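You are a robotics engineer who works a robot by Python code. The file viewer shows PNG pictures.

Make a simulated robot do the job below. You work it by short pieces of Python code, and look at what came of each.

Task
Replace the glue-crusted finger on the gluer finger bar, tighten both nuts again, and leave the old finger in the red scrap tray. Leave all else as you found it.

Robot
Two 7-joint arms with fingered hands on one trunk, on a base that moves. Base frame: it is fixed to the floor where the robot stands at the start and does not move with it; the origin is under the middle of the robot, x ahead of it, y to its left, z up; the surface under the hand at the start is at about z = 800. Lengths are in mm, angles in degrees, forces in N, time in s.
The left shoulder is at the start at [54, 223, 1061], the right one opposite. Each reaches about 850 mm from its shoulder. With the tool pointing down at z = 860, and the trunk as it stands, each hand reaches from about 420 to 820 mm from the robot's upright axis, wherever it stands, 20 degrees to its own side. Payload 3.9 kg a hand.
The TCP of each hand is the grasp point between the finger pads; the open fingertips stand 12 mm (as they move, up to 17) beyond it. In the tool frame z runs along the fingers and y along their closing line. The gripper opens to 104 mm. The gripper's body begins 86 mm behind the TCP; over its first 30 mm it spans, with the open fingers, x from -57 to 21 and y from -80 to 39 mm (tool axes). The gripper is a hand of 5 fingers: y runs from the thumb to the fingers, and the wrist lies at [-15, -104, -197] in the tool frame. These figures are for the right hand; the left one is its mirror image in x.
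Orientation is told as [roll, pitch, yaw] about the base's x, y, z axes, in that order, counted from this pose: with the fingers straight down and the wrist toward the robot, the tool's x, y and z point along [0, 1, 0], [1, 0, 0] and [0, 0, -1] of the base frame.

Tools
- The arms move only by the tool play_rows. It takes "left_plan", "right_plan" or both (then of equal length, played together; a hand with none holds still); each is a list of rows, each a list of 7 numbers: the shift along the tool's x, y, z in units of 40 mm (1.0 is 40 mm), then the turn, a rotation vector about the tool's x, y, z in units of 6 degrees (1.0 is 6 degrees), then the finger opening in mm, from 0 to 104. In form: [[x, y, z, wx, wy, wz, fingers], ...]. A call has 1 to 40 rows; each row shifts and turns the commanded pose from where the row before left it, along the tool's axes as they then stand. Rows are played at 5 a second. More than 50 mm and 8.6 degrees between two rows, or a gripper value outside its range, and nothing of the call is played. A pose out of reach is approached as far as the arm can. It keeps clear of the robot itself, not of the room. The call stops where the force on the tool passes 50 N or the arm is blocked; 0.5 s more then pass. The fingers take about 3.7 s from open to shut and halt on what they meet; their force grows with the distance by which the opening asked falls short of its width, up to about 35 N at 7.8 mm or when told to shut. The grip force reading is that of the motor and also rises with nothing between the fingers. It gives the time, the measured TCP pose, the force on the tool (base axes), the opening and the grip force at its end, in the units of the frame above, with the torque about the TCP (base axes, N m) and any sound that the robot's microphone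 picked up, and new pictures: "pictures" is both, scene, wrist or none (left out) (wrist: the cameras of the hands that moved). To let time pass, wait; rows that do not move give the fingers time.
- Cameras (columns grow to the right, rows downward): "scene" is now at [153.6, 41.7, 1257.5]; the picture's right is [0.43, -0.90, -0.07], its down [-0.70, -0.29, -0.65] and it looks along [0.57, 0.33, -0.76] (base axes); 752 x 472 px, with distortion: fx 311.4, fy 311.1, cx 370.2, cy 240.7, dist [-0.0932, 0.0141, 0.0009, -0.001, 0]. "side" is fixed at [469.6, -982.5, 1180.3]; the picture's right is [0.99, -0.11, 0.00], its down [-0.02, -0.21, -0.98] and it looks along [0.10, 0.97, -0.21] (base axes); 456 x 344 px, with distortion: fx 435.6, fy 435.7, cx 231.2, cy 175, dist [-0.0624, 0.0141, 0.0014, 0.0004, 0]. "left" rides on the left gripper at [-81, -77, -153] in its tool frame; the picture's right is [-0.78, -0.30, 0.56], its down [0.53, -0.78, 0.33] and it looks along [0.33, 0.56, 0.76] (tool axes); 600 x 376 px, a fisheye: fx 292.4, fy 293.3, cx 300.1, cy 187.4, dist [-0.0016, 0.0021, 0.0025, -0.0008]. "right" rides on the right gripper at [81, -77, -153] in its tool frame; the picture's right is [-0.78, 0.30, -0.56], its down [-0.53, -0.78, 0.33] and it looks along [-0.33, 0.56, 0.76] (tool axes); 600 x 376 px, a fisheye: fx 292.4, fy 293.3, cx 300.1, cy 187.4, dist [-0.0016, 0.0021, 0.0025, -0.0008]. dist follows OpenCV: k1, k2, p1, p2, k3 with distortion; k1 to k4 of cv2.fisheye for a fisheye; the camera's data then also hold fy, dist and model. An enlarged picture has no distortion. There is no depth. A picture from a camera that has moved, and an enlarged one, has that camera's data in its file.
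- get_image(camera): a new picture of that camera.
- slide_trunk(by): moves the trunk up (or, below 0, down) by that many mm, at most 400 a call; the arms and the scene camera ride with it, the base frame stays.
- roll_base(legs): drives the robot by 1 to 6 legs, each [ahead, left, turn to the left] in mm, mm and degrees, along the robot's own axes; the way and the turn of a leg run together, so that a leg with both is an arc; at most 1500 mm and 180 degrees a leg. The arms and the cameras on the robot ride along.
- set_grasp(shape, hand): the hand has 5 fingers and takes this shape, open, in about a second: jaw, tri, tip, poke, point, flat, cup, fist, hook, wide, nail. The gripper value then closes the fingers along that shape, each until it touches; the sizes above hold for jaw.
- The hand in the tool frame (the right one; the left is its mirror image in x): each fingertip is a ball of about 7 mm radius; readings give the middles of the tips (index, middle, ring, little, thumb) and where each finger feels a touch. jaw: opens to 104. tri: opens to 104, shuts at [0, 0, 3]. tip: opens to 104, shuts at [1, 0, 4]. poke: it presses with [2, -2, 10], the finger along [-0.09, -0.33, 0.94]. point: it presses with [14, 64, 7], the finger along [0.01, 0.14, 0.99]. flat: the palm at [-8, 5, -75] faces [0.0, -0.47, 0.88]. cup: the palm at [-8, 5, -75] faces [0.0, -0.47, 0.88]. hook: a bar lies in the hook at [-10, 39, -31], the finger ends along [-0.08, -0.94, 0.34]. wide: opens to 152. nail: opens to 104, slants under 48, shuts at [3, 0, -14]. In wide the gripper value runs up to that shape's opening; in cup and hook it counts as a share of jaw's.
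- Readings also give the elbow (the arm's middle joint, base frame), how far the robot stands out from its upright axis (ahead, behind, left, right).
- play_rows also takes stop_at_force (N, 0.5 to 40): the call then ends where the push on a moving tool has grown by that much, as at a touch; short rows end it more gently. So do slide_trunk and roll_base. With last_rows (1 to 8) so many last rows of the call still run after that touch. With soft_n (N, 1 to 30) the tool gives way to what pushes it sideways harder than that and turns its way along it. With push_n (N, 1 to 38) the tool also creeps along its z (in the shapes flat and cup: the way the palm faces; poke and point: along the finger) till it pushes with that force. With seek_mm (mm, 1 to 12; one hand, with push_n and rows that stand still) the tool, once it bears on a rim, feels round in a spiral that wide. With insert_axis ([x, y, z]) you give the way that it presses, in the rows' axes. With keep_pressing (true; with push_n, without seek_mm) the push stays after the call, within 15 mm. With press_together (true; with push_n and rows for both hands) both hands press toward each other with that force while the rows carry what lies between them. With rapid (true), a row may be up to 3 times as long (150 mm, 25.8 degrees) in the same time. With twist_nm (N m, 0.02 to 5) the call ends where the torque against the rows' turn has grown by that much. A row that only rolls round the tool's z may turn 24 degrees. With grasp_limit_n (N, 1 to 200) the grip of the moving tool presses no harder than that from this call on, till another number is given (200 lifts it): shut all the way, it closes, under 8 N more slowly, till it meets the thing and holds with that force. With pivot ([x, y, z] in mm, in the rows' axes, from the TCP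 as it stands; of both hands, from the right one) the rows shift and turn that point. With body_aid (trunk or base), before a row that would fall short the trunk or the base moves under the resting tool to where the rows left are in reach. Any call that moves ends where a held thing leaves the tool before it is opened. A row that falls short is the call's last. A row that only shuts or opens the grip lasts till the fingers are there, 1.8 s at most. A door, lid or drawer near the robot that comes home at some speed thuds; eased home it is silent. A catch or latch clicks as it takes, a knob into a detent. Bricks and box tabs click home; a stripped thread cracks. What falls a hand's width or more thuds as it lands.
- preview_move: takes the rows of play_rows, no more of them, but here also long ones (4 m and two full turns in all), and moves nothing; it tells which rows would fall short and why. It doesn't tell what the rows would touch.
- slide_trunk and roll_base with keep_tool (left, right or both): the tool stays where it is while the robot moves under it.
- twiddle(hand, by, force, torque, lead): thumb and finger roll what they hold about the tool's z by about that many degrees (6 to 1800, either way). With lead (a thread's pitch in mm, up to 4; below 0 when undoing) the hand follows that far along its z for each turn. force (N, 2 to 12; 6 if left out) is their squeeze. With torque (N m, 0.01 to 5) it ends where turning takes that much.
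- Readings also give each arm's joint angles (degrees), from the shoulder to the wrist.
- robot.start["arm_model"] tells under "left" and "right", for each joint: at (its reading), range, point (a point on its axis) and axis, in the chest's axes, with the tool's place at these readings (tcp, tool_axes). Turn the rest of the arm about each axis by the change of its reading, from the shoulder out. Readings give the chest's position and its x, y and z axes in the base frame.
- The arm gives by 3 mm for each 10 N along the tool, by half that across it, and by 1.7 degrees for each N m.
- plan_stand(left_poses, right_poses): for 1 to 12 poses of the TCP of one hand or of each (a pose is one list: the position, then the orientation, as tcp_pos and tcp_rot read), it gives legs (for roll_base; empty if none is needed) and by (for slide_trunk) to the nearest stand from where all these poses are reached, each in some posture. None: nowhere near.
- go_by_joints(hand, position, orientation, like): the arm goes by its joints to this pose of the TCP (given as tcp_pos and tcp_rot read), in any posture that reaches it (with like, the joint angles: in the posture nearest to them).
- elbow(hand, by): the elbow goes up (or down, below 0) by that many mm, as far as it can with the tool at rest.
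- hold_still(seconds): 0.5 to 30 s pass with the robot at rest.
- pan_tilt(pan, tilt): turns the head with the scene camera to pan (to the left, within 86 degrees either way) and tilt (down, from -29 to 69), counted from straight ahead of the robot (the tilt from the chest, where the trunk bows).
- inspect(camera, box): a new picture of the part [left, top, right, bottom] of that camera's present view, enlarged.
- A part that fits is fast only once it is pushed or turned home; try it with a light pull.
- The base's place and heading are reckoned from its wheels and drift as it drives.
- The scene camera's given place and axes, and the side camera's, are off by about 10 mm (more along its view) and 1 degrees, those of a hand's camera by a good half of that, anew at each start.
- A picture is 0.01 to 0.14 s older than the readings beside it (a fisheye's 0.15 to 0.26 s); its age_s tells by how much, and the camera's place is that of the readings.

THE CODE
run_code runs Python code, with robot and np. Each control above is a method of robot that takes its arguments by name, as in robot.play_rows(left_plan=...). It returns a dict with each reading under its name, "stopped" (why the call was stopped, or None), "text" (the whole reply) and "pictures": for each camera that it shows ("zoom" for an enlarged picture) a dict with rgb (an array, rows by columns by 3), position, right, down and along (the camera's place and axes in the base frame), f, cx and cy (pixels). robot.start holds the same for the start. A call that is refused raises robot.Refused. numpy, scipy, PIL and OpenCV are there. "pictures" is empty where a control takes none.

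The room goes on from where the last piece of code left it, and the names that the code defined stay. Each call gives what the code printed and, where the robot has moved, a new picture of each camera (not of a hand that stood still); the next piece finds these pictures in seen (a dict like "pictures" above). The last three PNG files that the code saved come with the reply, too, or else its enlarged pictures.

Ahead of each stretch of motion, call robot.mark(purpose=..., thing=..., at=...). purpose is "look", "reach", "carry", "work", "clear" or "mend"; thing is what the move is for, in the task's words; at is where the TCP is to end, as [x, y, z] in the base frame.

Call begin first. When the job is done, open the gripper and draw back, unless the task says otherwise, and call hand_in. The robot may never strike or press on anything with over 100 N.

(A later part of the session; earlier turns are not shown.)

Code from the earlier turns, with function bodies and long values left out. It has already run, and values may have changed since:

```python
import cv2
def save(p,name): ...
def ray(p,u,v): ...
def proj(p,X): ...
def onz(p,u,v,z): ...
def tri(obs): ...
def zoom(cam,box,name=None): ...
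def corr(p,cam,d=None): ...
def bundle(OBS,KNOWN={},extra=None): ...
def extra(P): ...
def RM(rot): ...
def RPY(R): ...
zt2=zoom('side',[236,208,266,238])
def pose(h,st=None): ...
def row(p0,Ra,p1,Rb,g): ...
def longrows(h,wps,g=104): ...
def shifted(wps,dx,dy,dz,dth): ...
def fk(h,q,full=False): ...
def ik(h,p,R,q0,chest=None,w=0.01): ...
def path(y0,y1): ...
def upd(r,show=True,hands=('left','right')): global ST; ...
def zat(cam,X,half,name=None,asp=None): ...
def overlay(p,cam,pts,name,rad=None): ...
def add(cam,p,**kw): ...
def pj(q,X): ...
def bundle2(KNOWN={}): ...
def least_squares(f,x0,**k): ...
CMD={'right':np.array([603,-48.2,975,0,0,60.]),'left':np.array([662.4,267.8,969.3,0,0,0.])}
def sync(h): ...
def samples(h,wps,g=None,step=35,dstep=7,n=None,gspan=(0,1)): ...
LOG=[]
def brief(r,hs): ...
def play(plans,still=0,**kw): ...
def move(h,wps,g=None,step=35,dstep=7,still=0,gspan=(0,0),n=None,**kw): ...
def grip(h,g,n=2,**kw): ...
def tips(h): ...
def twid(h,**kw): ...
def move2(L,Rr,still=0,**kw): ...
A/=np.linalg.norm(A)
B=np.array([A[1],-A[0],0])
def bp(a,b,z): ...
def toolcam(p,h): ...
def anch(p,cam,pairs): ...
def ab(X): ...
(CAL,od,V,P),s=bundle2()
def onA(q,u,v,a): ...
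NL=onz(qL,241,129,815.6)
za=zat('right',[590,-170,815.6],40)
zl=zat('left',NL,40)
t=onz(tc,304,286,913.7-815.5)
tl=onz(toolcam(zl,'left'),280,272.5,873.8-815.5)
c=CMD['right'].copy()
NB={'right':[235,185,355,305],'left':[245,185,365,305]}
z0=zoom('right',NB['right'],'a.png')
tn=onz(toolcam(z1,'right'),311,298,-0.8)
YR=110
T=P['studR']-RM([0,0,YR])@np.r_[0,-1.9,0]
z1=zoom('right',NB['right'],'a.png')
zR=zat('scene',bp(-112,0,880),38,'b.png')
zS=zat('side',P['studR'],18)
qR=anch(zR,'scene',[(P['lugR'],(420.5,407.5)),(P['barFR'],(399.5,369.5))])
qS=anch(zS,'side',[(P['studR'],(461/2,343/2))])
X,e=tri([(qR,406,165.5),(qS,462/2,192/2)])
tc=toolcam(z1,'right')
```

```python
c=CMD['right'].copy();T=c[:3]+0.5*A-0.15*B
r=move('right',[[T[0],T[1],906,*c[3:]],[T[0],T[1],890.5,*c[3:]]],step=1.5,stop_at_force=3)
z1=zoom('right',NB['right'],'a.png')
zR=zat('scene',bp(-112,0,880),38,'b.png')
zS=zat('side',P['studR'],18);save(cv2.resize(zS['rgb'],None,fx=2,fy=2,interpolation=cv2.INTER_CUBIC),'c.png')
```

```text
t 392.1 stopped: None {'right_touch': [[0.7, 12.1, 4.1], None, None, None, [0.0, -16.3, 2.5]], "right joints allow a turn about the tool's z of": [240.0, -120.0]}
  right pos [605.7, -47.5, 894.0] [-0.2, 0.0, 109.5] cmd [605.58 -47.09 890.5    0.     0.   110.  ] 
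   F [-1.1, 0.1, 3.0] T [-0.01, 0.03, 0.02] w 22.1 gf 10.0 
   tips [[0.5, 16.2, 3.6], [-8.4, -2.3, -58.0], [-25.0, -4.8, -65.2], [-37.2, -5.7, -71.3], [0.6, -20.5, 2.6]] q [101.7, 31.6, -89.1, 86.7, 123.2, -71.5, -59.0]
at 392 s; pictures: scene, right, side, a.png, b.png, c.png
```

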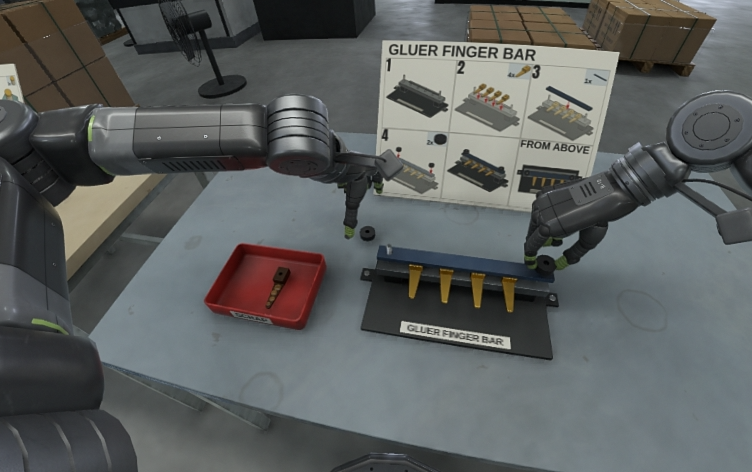

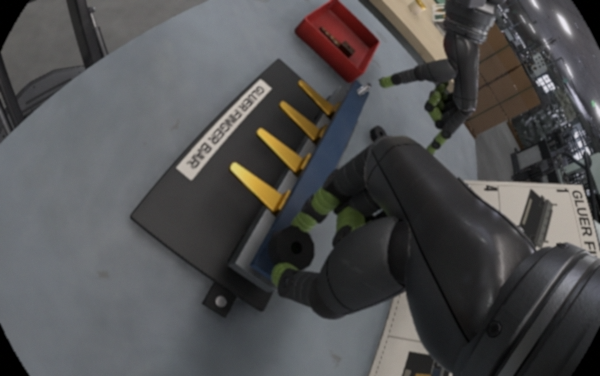

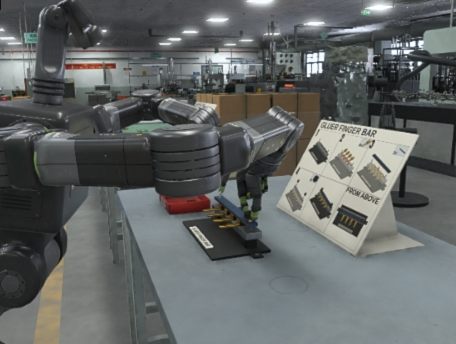

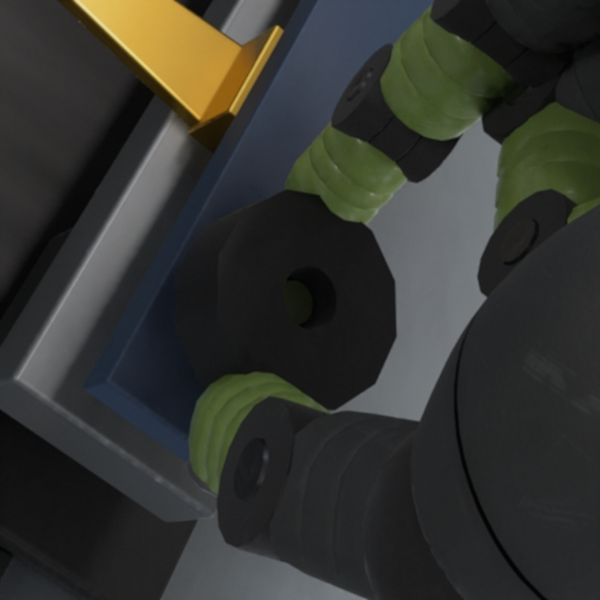

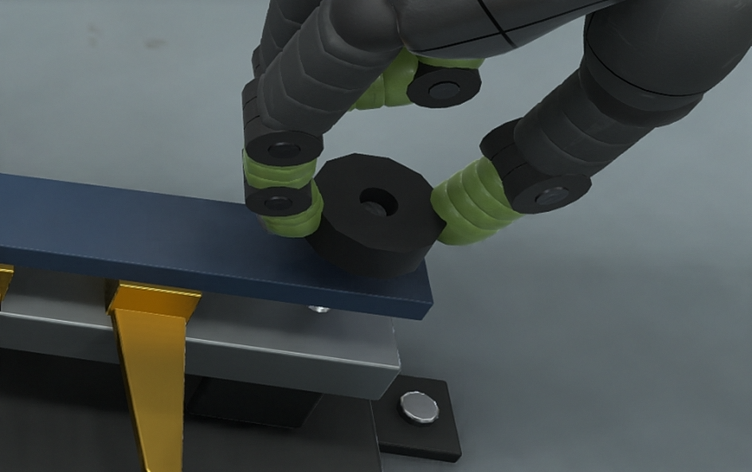

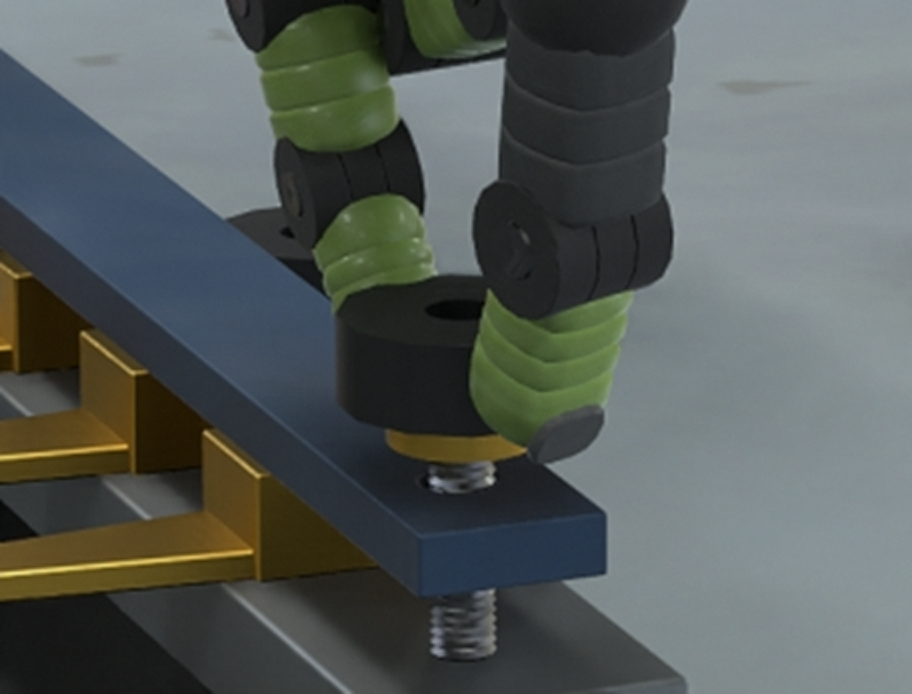

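```python
robot.mark(purpose='work',thing='right nut (tighten)',at=[float(P['studR'][0]),float(P['studR'][1]),886])
CMD['right']=np.array([605.7,-47.3,892.5,-0.2,0,109.5])
offs=np.array([0.3,-2.4,0]);ax=CMD['right'][:3]+RM([0,0,109.5])@offs;print(ax)
W=[[*(ax-RM([0,0,y])@offs-[0,0,(109.5-y)/360*1.25]),y] for y in (90,70,50,30,15)]
r=move('right',W,dstep=7.5,twist_nm=0.15)
zS=zat('side',P['studR'],18);save(cv2.resize(zS['rgb'],None,fx=2,fy=2,interpolation=cv2.INTER_CUBIC),'b.png')
if not r['stopped']:
    r=grip('right',40,1)
    z1=zoom('right',NB['right'],'a.png')
```

```text
[606.22 -49.66 892.5 ]
t 395.4 stopped: None {'right_touch': [[0.2, 11.5, 3.6], None, None, None, [0.8, -16.4, 2.4]], "right joints allow a turn about the tool's z of": [120.0, -210.0]}
  right pos [609.0, -47.8, 892.4] [0.3, 0.3, 15.3] cmd [608.61 -49.33 892.17   0.     0.    15.  ] 
   F [0.4, -0.3, 3.0] T [0.02, -0.03, 0.03] w 22.0 gf 9.7 
   tips [[0.5, 16.2, 3.6], [-8.4, -2.3, -58.0], [-24.5, -4.1, -65.8], [-37.2, -5.7, -71.3], [0.5, -20.0, 2.7]] q [120.7, 31.6, -109.4, 117.4, 66.1, -63.3, 79.3]
t 397.0 stopped: None {'left_mean force': [0.06, -0.23, -0.09], 'right_mean force': [0.52, 0.1, 0.68], "right joints allow a turn about the tool's z of": [120.0, -210.0]}
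  right pos [607.8, -49.3, 890.7] [0.1, 0.5, 15.4] cmd [608.61 -49.33 892.17   0.     0.    15.  ] 
   F [0.6, -0.1, -0.2] T [0.0, -0.02, -0.01] w 40.6 gf 0.1 
   tips [[0.2, 27.7, 4.0], [-9.1, -4.3, -47.9], [-24.6, -6.6, -57.3], [-37.2, -8.5, -63.0], [0.3, -28.1, 3.0]] q [120.6, 31.7, -109.5, 117.3, 66.1, -63.3, 79.1]
at 397 s; pictures: scene, right, side, b.png, a.png
```

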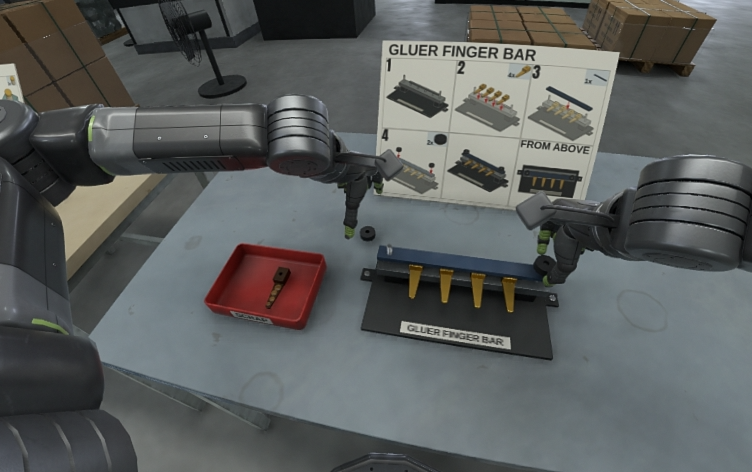

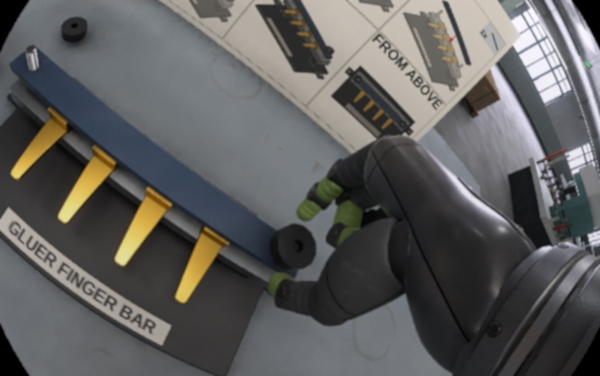

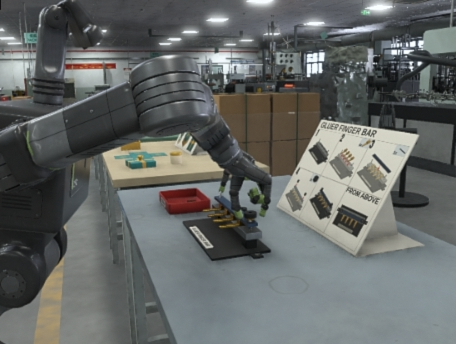

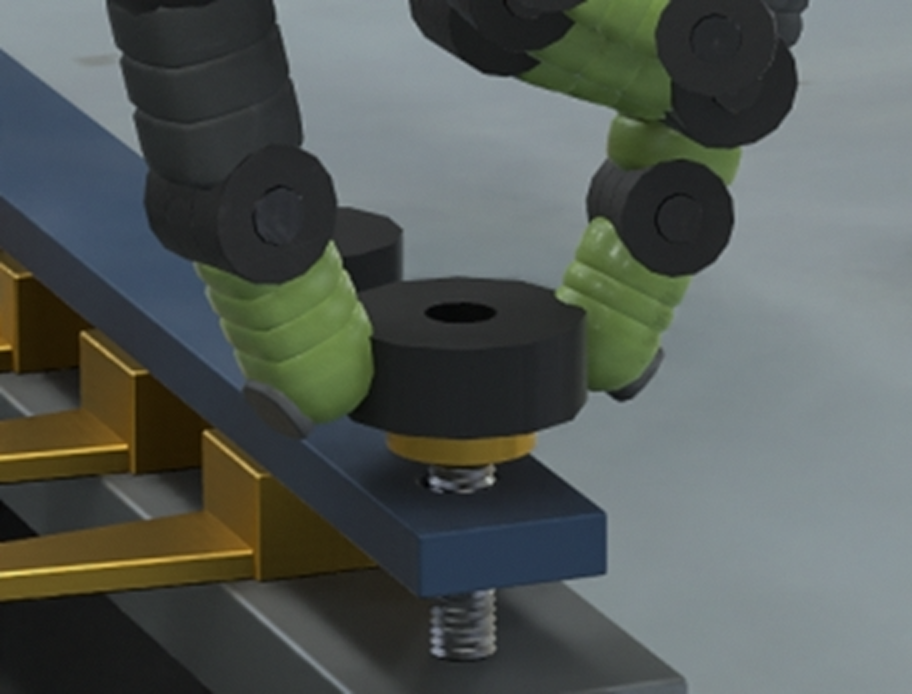

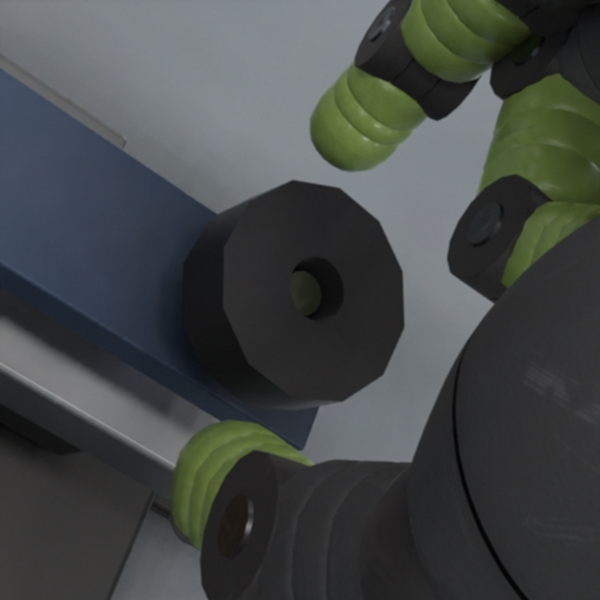

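```python
t=onz(toolcam(z1,'right'),317,288,-0.9);print(t)
c=CMD['right'].copy();T=c[:3]+RM(c[3:])@np.r_[t[:2],0];print(T)
T=(T+np.r_[ax[:2],T[2]])/2
r=move('right',[[T[0],T[1],891.7,120]],dstep=8,still=1)
z1=zoom('right',NB['right'],'a.png')
```

```text
[ 0.37 -1.79 -0.9 ]
[606.78 -49.44 892.17]
t 400.3 stopped: None {"right joints allow a turn about the tool's z of": [250.0, -110.0]}
  right pos [606.3, -49.2, 890.4] [0.4, -0.3, 120.3] cmd [606.5  -49.55 891.7    0.     0.   120.  ] 
   F [-0.2, 0.3, 0.0] T [-0.01, 0.08, -0.01] w 40.6 gf 0.1 
   tips [[0.2, 27.7, 4.0], [-9.1, -4.3, -47.9], [-25.8, -7.1, -54.5], [-37.0, -7.5, -61.6], [0.3, -28.1, 3.0]] q [102.5, 28.3, -90.8, 81.1, 128.0, -77.9, -70.7]
at 400 s; pictures: scene, right, side, a.png
```

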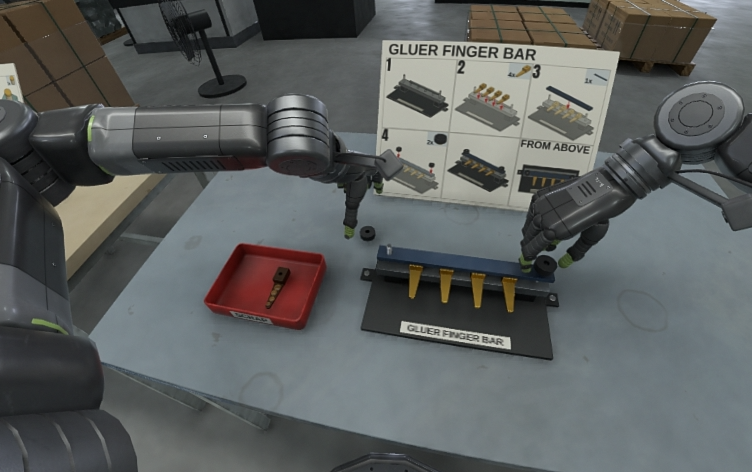

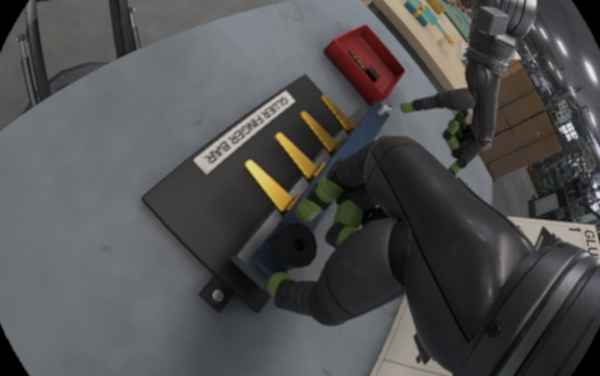

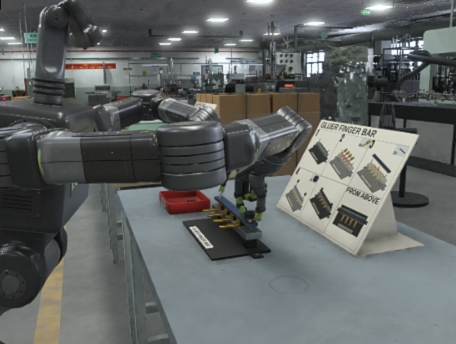

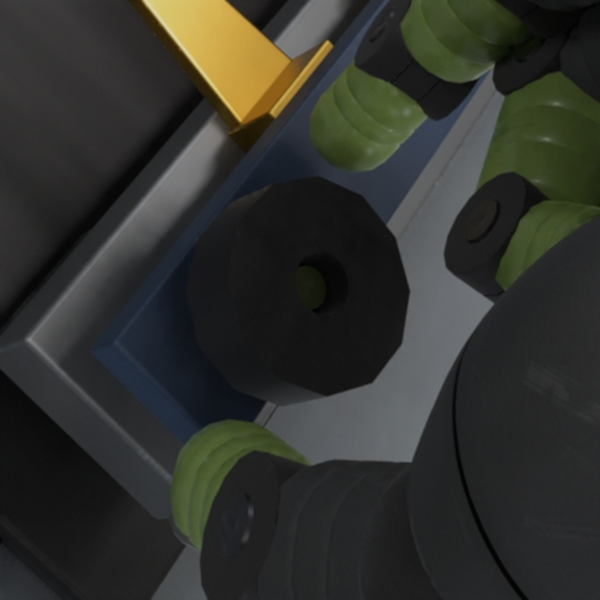

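```python
r=twid('right',by=1700,lead=1.25,force=8,torque=0.2)
z1=zoom('right',NB['right'],'a.png')
zR=zat('scene',bp(-112,0,880),38,'b.png')
zS=zat('side',P['studR'],18);save(cv2.resize(zS['rgb'],None,fx=2,fy=2,interpolation=cv2.INTER_CUBIC),'c.png')
```

```text
t 462.1 stopped: None {'left_mean force': [0.1, -0.05, 0.1], 'right_mean force': [-0.02, 0.33, 0.0], 'fingers rolled': 1347.0, 'strokes': 30}
  right pos [606.4, -48.7, 888.1] [0.3, -0.1, 120.0] cmd [606.5  -49.55 891.7    0.     0.   120.  ] 
   F [-0.2, -0.9, 0.0] T [-0.01, 0.03, 0.01] w 32.0 gf 0.0 
   tips [[-1.2, 23.3, 4.8], [-8.7, -3.4, -51.0], [-24.0, -7.1, -59.5], [-36.1, -7.6, -65.0], [1.2, -25.0, 3.4]] q [102.1, 28.4, -90.9, 81.3, 127.6, -77.6, -70.6]
at 462 s; pictures: scene, right, side, a.png, b.png, c.png
```

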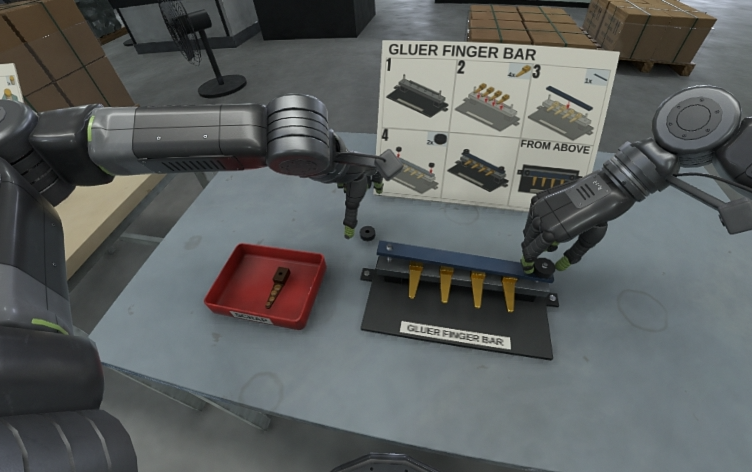

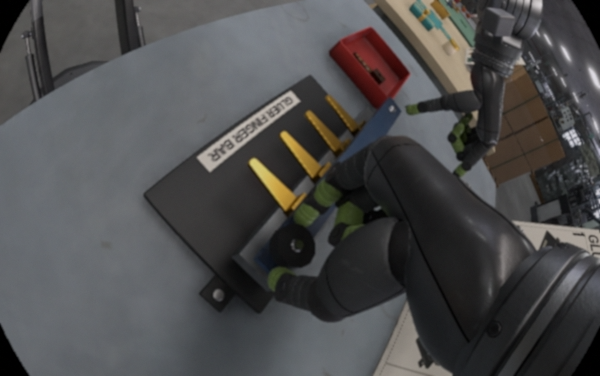

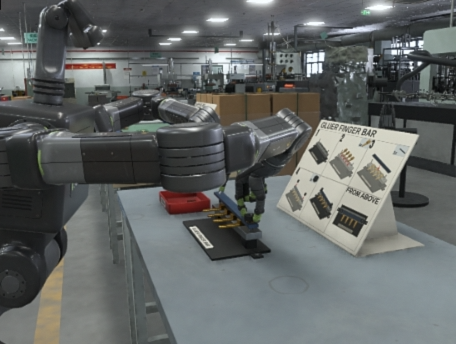

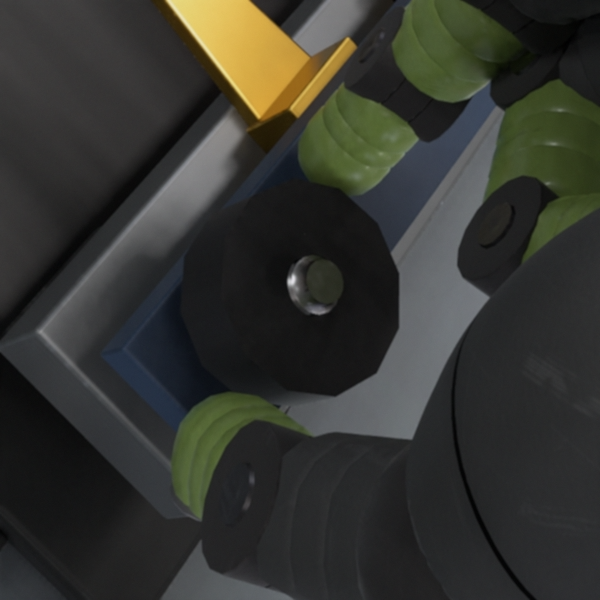

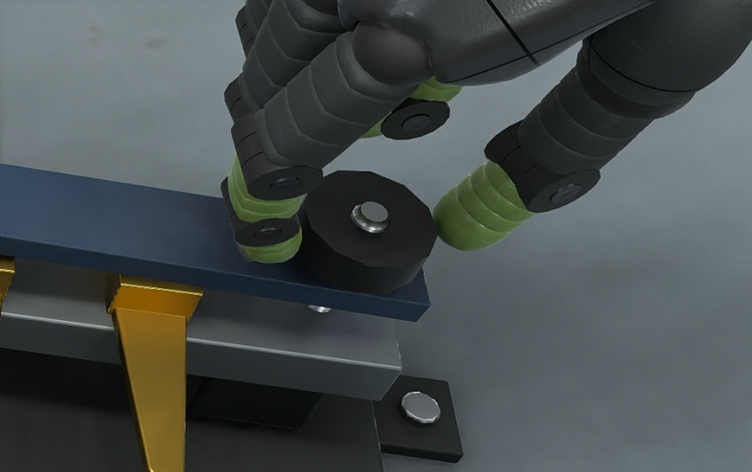

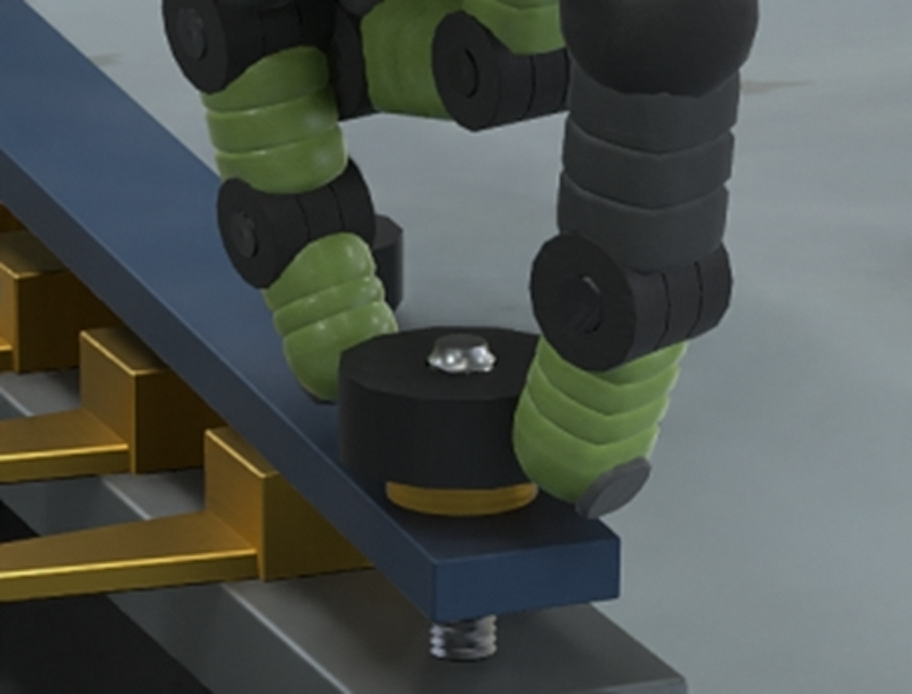

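```python
zL=zat('scene',bp(112,0,880),38,'a.png')
zS2=zat('side',bp(0,0,875),32);save(cv2.resize(zS2['rgb'],None,fx=2,fy=2,interpolation=cv2.INTER_CUBIC),'b.png')
zt3=zoom('side',[236,208,266,238])
save(cv2.resize(np.hstack([zt2['rgb'],zt3['rgb']]),None,fx=1.6,fy=1.6,interpolation=cv2.INTER_CUBIC),'c.png')
```

```text
at 462 s; pictures: a.png, b.png, c.png
```

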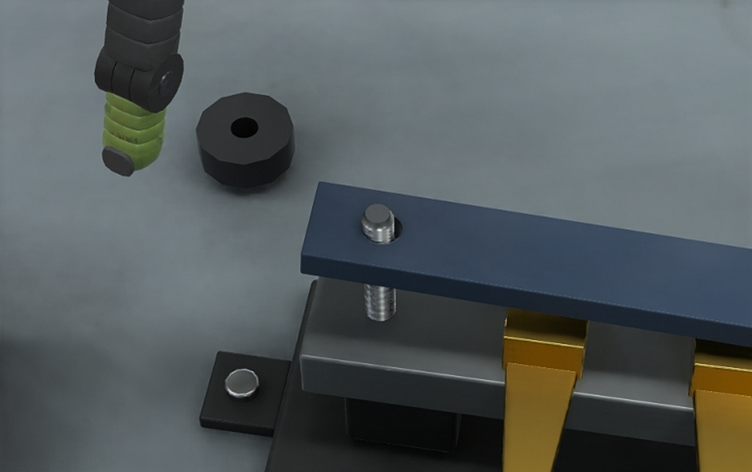

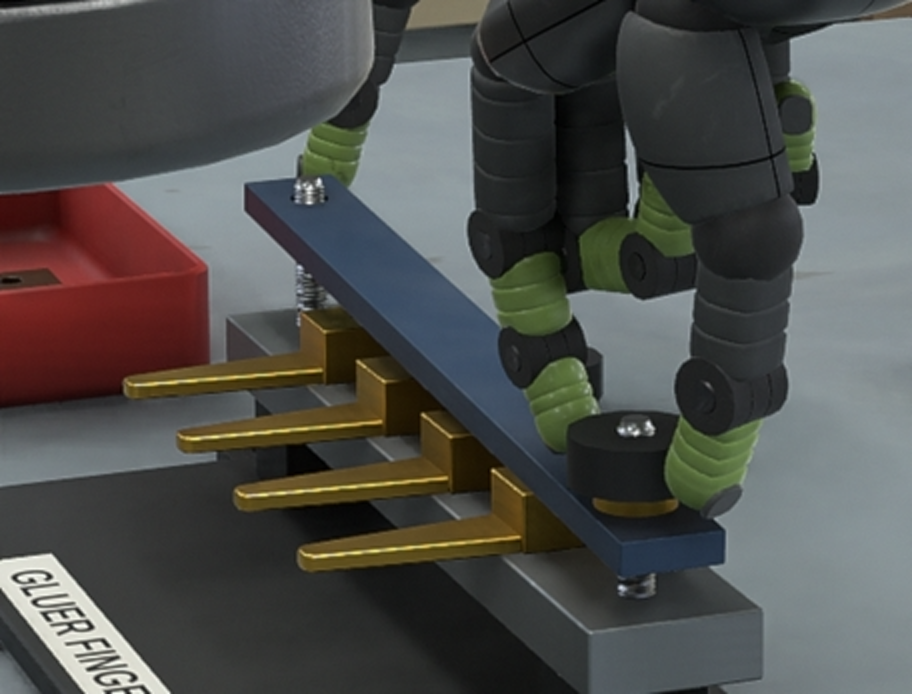

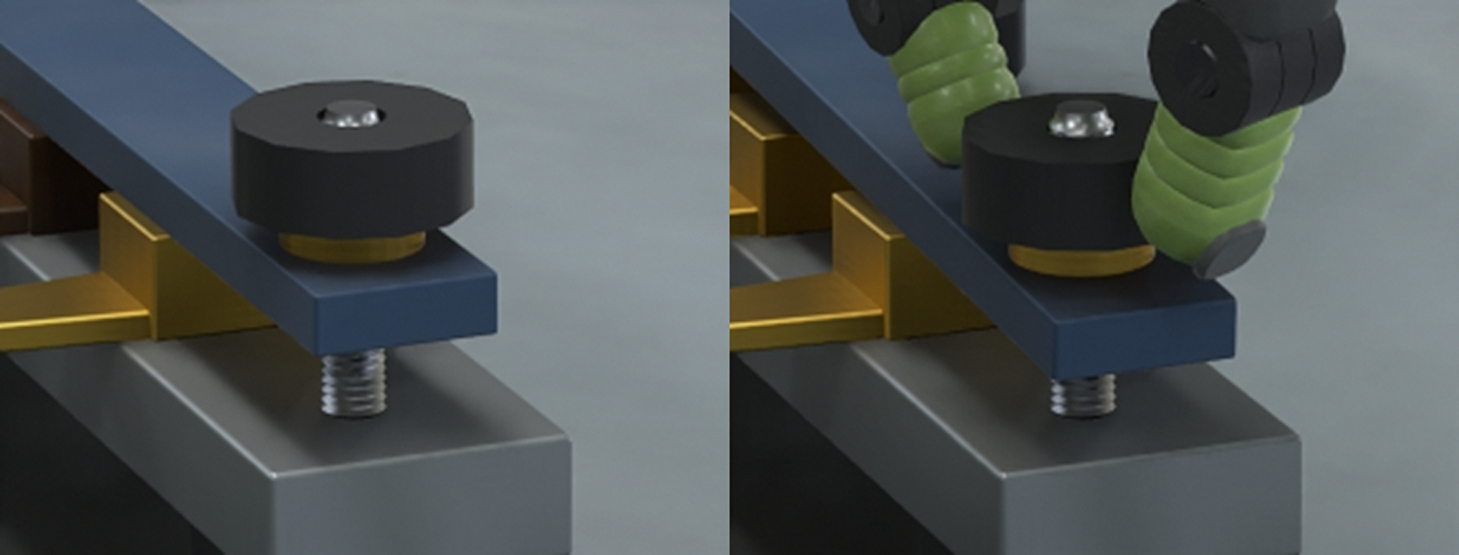

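```python
robot.mark(purpose='mend',thing='right nut (back off until the strip lies flat)',at=[float(P['studR'][0]),float(P['studR'][1]),888])
r=twid('right',by=-450,lead=-1.25,force=8)
def cmpR(name='c.png'):
    z=zoom('side',[236,208,266,238])
    save(cv2.resize(np.hstack([zt2['rgb'],z['rgb']]),None,fx=1.6,fy=1.6,interpolation=cv2.INTER_CUBIC),name)
z1=zoom('right',NB['right'],'a.png');zL=zat('scene',bp(112,0,880),38,'b.png');cmpR()
```

```text
t 504.0 stopped: None {'left_mean force': [0.1, 0.07, 0.07], 'right_mean force': [-0.3, -0.32, -0.21], 'fingers rolled': -450.0, 'strokes': 6}
  right pos [605.3, -48.9, 888.1] [0.1, -0.1, -149.4] cmd [606.5  -49.55 891.7    0.     0.   120.  ] 
   F [0.7, -0.4, 0.5] T [0.03, 0.0, -0.02] w 32.6 gf 0.0 
   tips [[-0.4, 25.4, 5.3], [-9.1, -3.7, -47.6], [-24.6, -7.0, -57.3], [-37.5, -7.9, -63.8], [-0.1, -24.2, 3.1]] q [111.5, 2.2, -108.3, 60.2, 125.5, -115.0, -153.8]
at 504 s; pictures: scene, right, side, a.png, b.png, c.png
```

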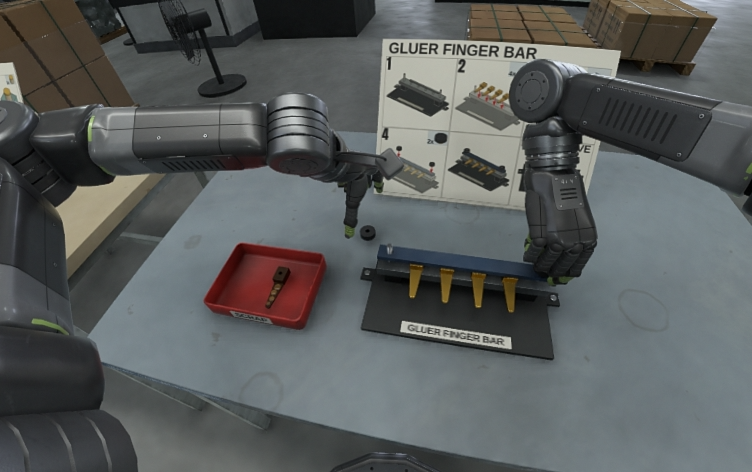

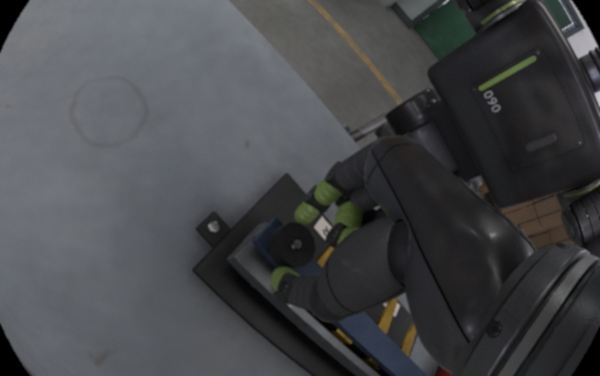

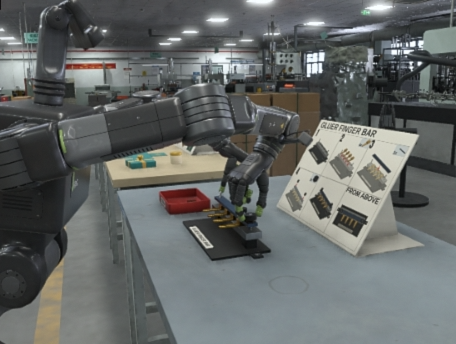

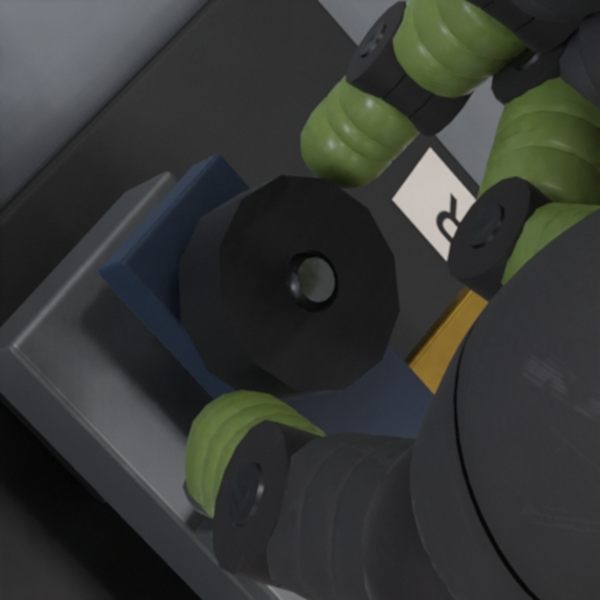

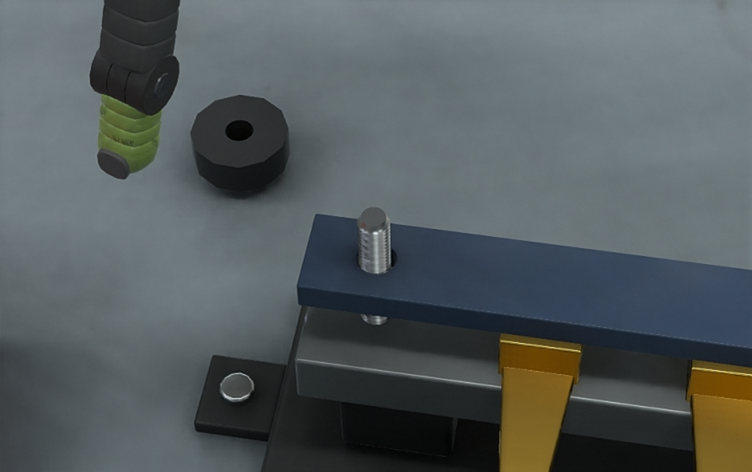

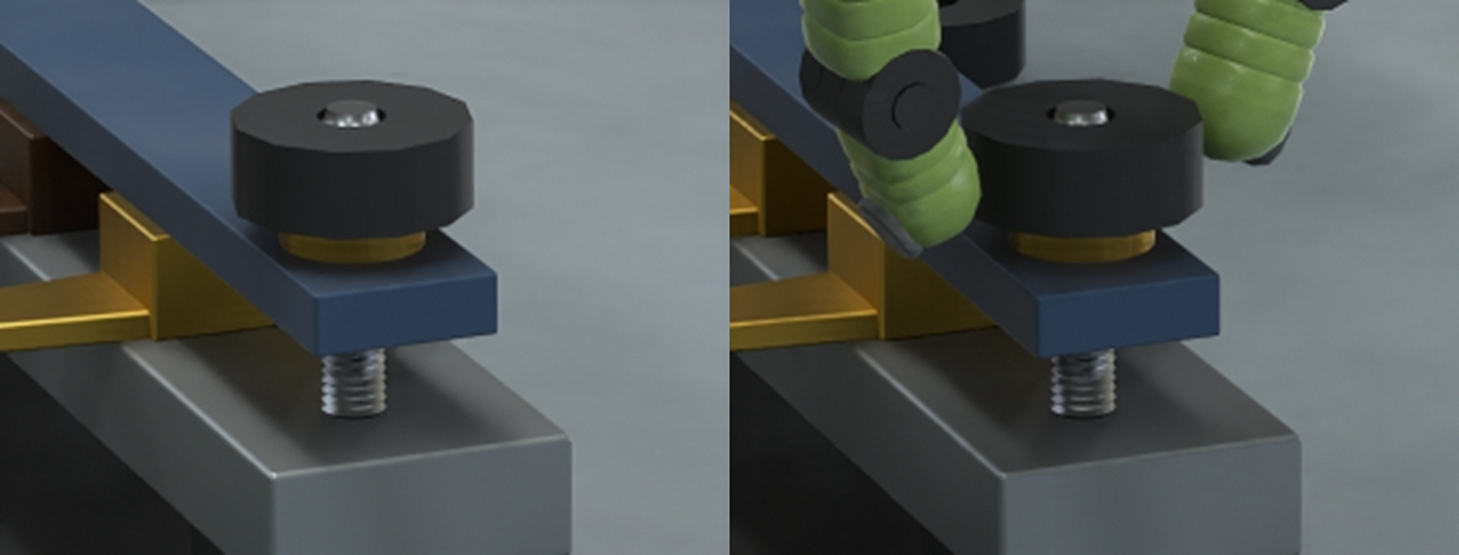

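```python
CMD['right']=np.array([605.6,-49.1,888.1,0.1,-0.1,210.6])
zl=zat('left',NL,40,'c.png')
c=CMD['left'].copy();T=c[:3]+RM(c[3:])@np.r_[tl[:2],0];print(T)
robot.mark(purpose='reach',thing='left nut',at=[float(T[0]),float(T[1]),814])
CMD['left'][2]=np.mean([l['left_tcp_pos'][2] for l in LOG[-6:]]);print(CMD['left'])
r=move('left',[[T[0],T[1],840,0],[T[0],T[1],814.2,0]],g=44,step=10,still=1)
z0=zoom('left',NB['left'],'a.png')
r=grip('left',0,3,grasp_limit_n=10)
z1=zoom('left',NB['left'],'b.png')
```

```text
[626.31 246.57 875.  ]
[625.4  244.8  874.73   0.     0.    -0.  ]
t 506.2 stopped: None {"left joints allow a turn about the tool's z of": [210.0, -120.0]}
  left pos [626.7, 245.0, 813.0] [0.0, 0.2, 0.0] cmd [626.31 246.57 814.2    0.     0.     0.  ] 
   F [0.8, 0.7, -0.1] T [0.02, 0.0, 0.0] w 42.0 gf 0.1 
   tips [[0.5, 29.6, 4.7], [8.9, -4.5, -46.5], [25.2, -7.0, -55.5], [37.0, -7.9, -61.5], [-0.7, -29.8, 3.4]] q [109.1, 60.6, -111.9, 120.0, 51.7, -60.4, 72.6]
t 508.2 stopped: None {'left_mean force': [0.2, 0.04, 0.39], 'left_touch': [[-0.6, 12.7, 4.7], None, None, None, [1.0, -16.3, 3.0]], 'right_mean force': [-0.05, 0.26, 0.11], "left joints allow a turn about the tool's z of": [210.0, -120.0]}
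  left pos [626.8, 245.2, 813.0] [0.0, 0.2, 0.0] cmd [626.31 246.57 814.2    0.     0.     0.  ] 
   F [0.5, 0.2, 1.2] T [0.01, 0.06, 0.01] w 23.1 gf 10.4 
   tips [[-0.4, 16.4, 3.3], [8.7, -2.8, -56.1], [25.6, -6.5, -64.7], [36.3, -6.9, -68.9], [-0.2, -21.4, 3.5]] q [109.1, 60.6, -111.9, 120.1, 51.7, -60.5, 72.6]
at 508 s; pictures: scene, left, side, c.png, a.png, b.png
```

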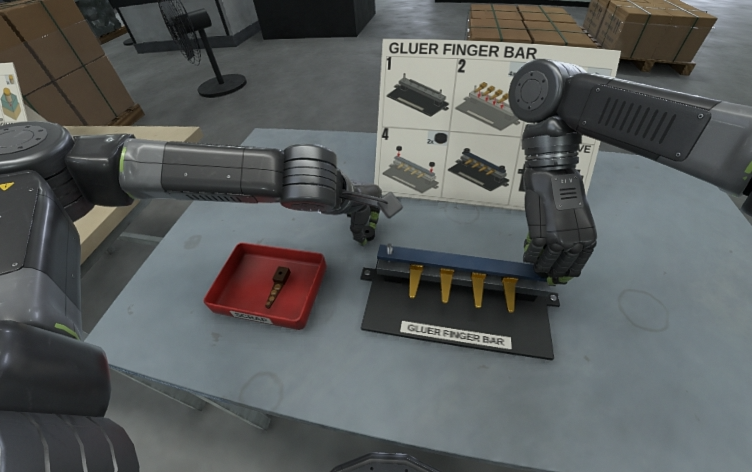

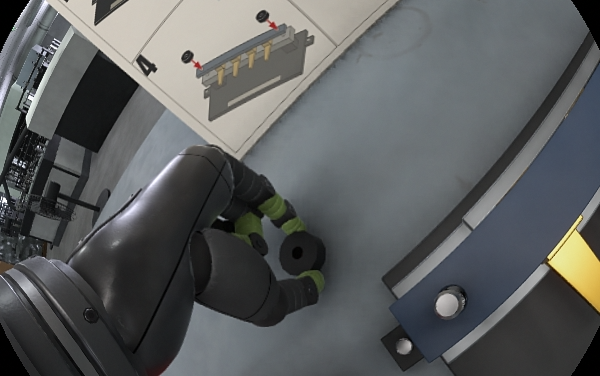

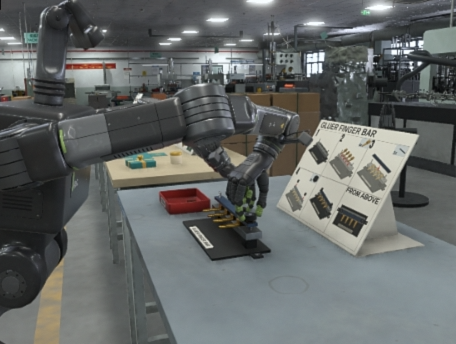

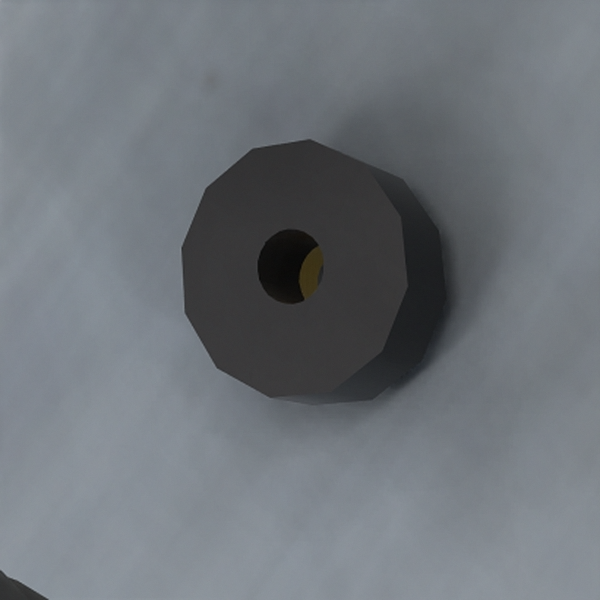

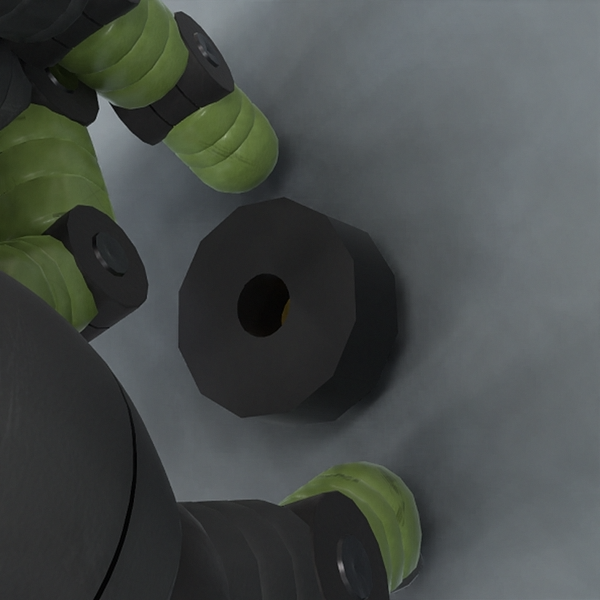

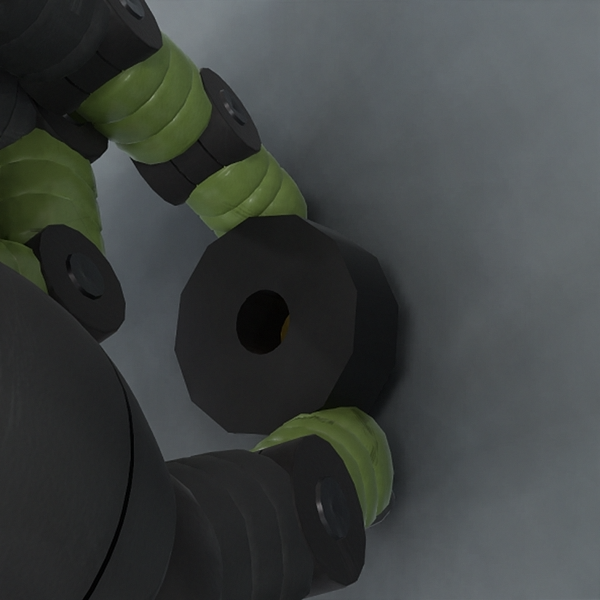

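```python
tn=onz(toolcam(z1,'left'),263,321.5,-2.2);print(tn)
robot.mark(purpose='carry',thing='left nut onto its stud',at=[float(P['studL'][0]),float(P['studL'][1]),890])
CMD['left']=np.array([626.6,245.6,813.4,0,0.2,0])
YL=-35
offs=np.array([0.4,-2.1,0])
T=P['studL']-RM([0,0,YL])@offs
r=move('left',[[622,242,870,-5],[578,194,917,-28],[T[0],T[1],906.5,YL]],step=25,still=1)
z1=zoom('left',NB['left'],'a.png')
zL=zat('scene',bp(112,0,880),38,'b.png')
zS=zat('side',P['studL'],18);save(cv2.resize(zS['rgb'],None,fx=2,fy=2,interpolation=cv2.INTER_CUBIC),'c.png')
```

```text
[ 1.35 -1.34 -2.2 ]
t 510.4 stopped: None {'left_touch': [[-2.7, 13.2, 3.5], None, None, None, [1.1, -16.3, 2.8]], "left joints allow a turn about the tool's z of": [200.0, -130.0]}
  left pos [556.3, 168.1, 905.7] [0.1, -0.1, -35.2] cmd [556.17 167.03 906.5    0.     0.   -35.  ] 
   F [0.1, -0.4, -0.6] T [0.01, 0.01, 0.03] w 22.4 gf 10.2 
   tips [[-0.4, 16.4, 3.3], [9.7, -2.1, -58.5], [25.0, -5.1, -66.2], [37.5, -5.0, -71.0], [-1.2, -20.6, 2.5]] q [122.0, 62.5, -106.7, 129.6, 78.7, -55.3, 37.5]
at 510 s; pictures: scene, left, side, a.png, b.png, c.png
```

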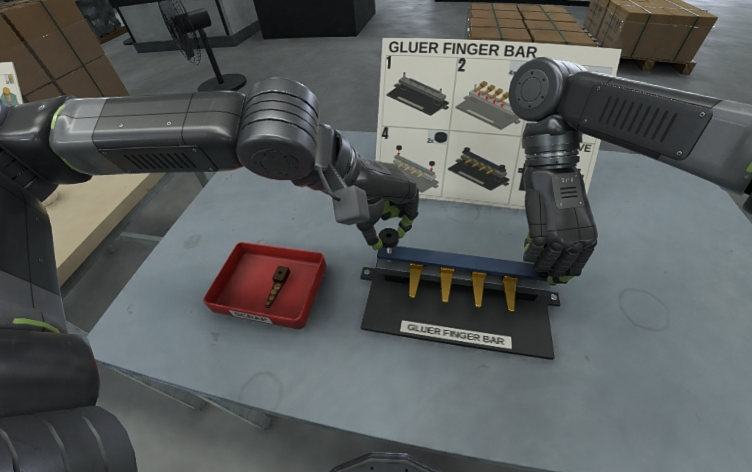

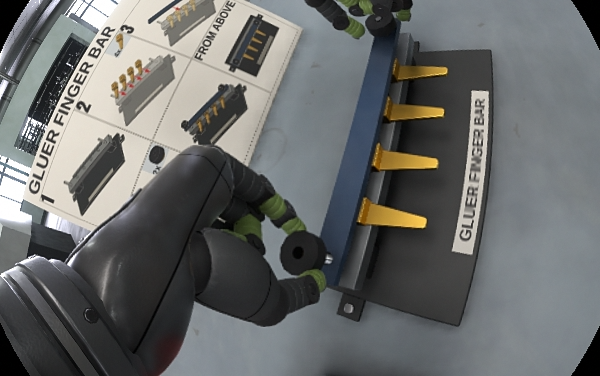

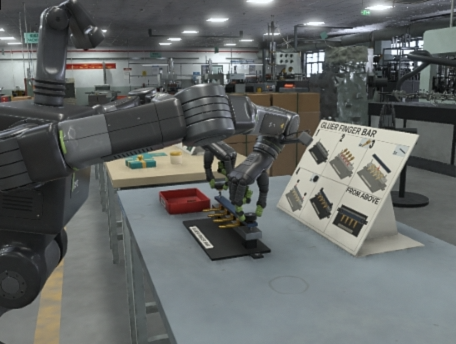

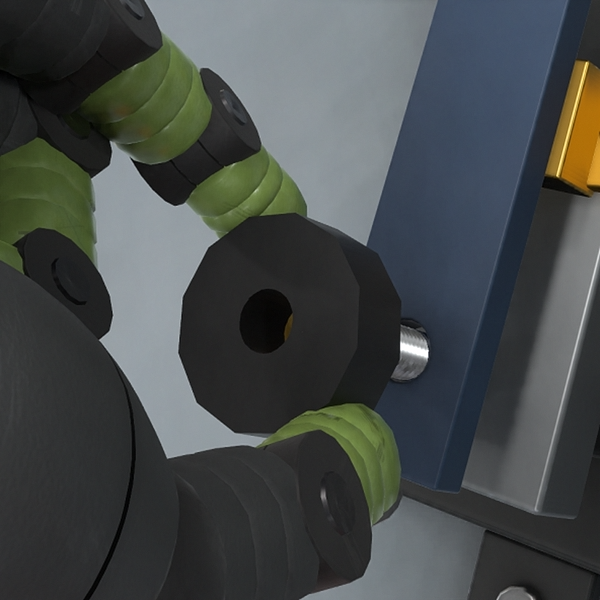

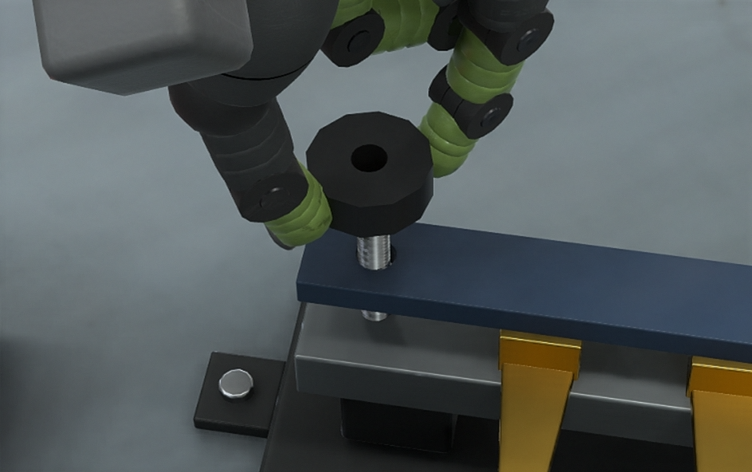

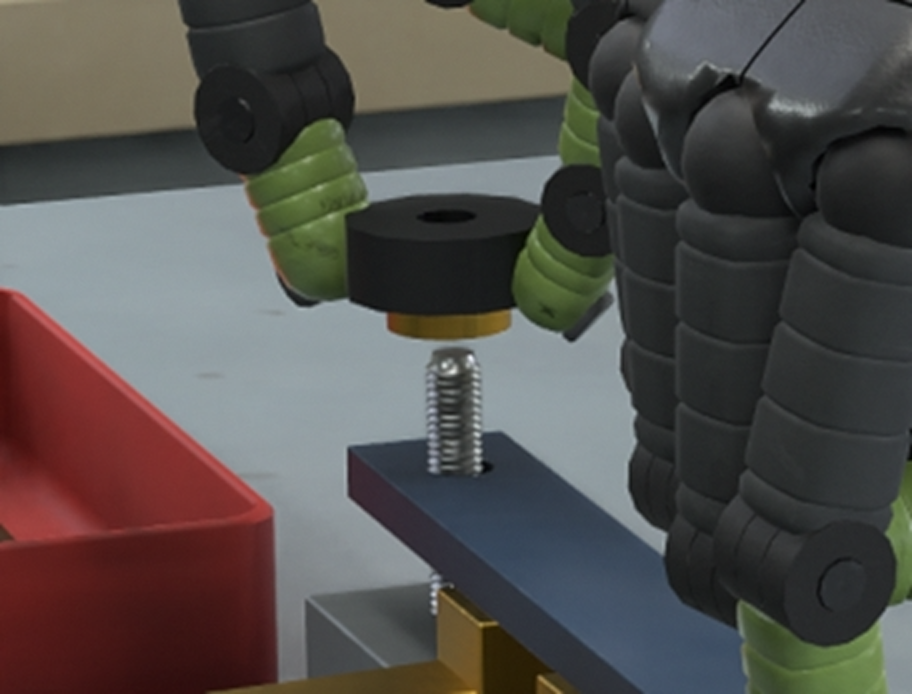

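```python
qL=anch(zL,'scene',[(P['lugL'],(236,383)),(P['barFL'],(296,355))])
qS=anch(zS,'side',[(P['studL'],(453/2,352/2))])
print(pj(qL,bp(112,0,874)))
X,e=tri([(qL,369,158),(qS,447/2,216/2)]);o=ab(X)-[112,0,0];print(o,e)
assert np.abs(o[:2]).max()<1.5
c=CMD['left'].copy();T=c[:3]-0.8*o[0]*A-0.8*o[1]*B
r=move('left',[[T[0],T[1],904.5,*c[3:]],[T[0],T[1],888.7,*c[3:]]],step=1.5,stop_at_force=3)
z1=zoom('left',NB['left'],'a.png')
zL=zat('scene',bp(112,0,880),38,'b.png')
zS=zat('side',P['studL'],18);save(cv2.resize(zS['rgb'],None,fx=2,fy=2,interpolation=cv2.INTER_CUBIC),'c.png')
```

```text
[373.83 248.76]
[  0.32  -0.58 908.5 ] [0.1, 0.1]
t 513.8 stopped: stopped in row 14 (left hand): the force on the tool changed by as much as was asked; the commanded pose now lies on the row's line, as far along as the tool got {'left_touch': [[-0.9, 12.8, 3.8], None, None, None, [0.1, -15.7, 3.1]], "left joints allow a turn about the tool's z of": [200.0, -130.0], 'stopped in row 14 (left hand)': "the force on the tool changed by as much as was asked; the commanded pose now lies on the row's line, as far along as the tool got"}
  left pos [556.4, 167.1, 889.5] [0.2, 0.0, -34.9] cmd [556.4 167.1 889.5   0.2   0.  -34.9] 
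   F [1.4, 1.7, -1.6] T [0.04, 0.01, 0.01] w 22.4 gf 9.9 
   tips [[-0.5, 17.3, 4.4], [9.7, -2.1, -58.5], [24.7, -4.7, -64.9], [37.5, -5.0, -71.0], [-1.2, -20.6, 2.5]] q [119.8, 62.5, -107.5, 130.1, 75.4, -54.1, 39.0]
at 514 s; pictures: scene, left, side, a.png, b.png, c.png
```

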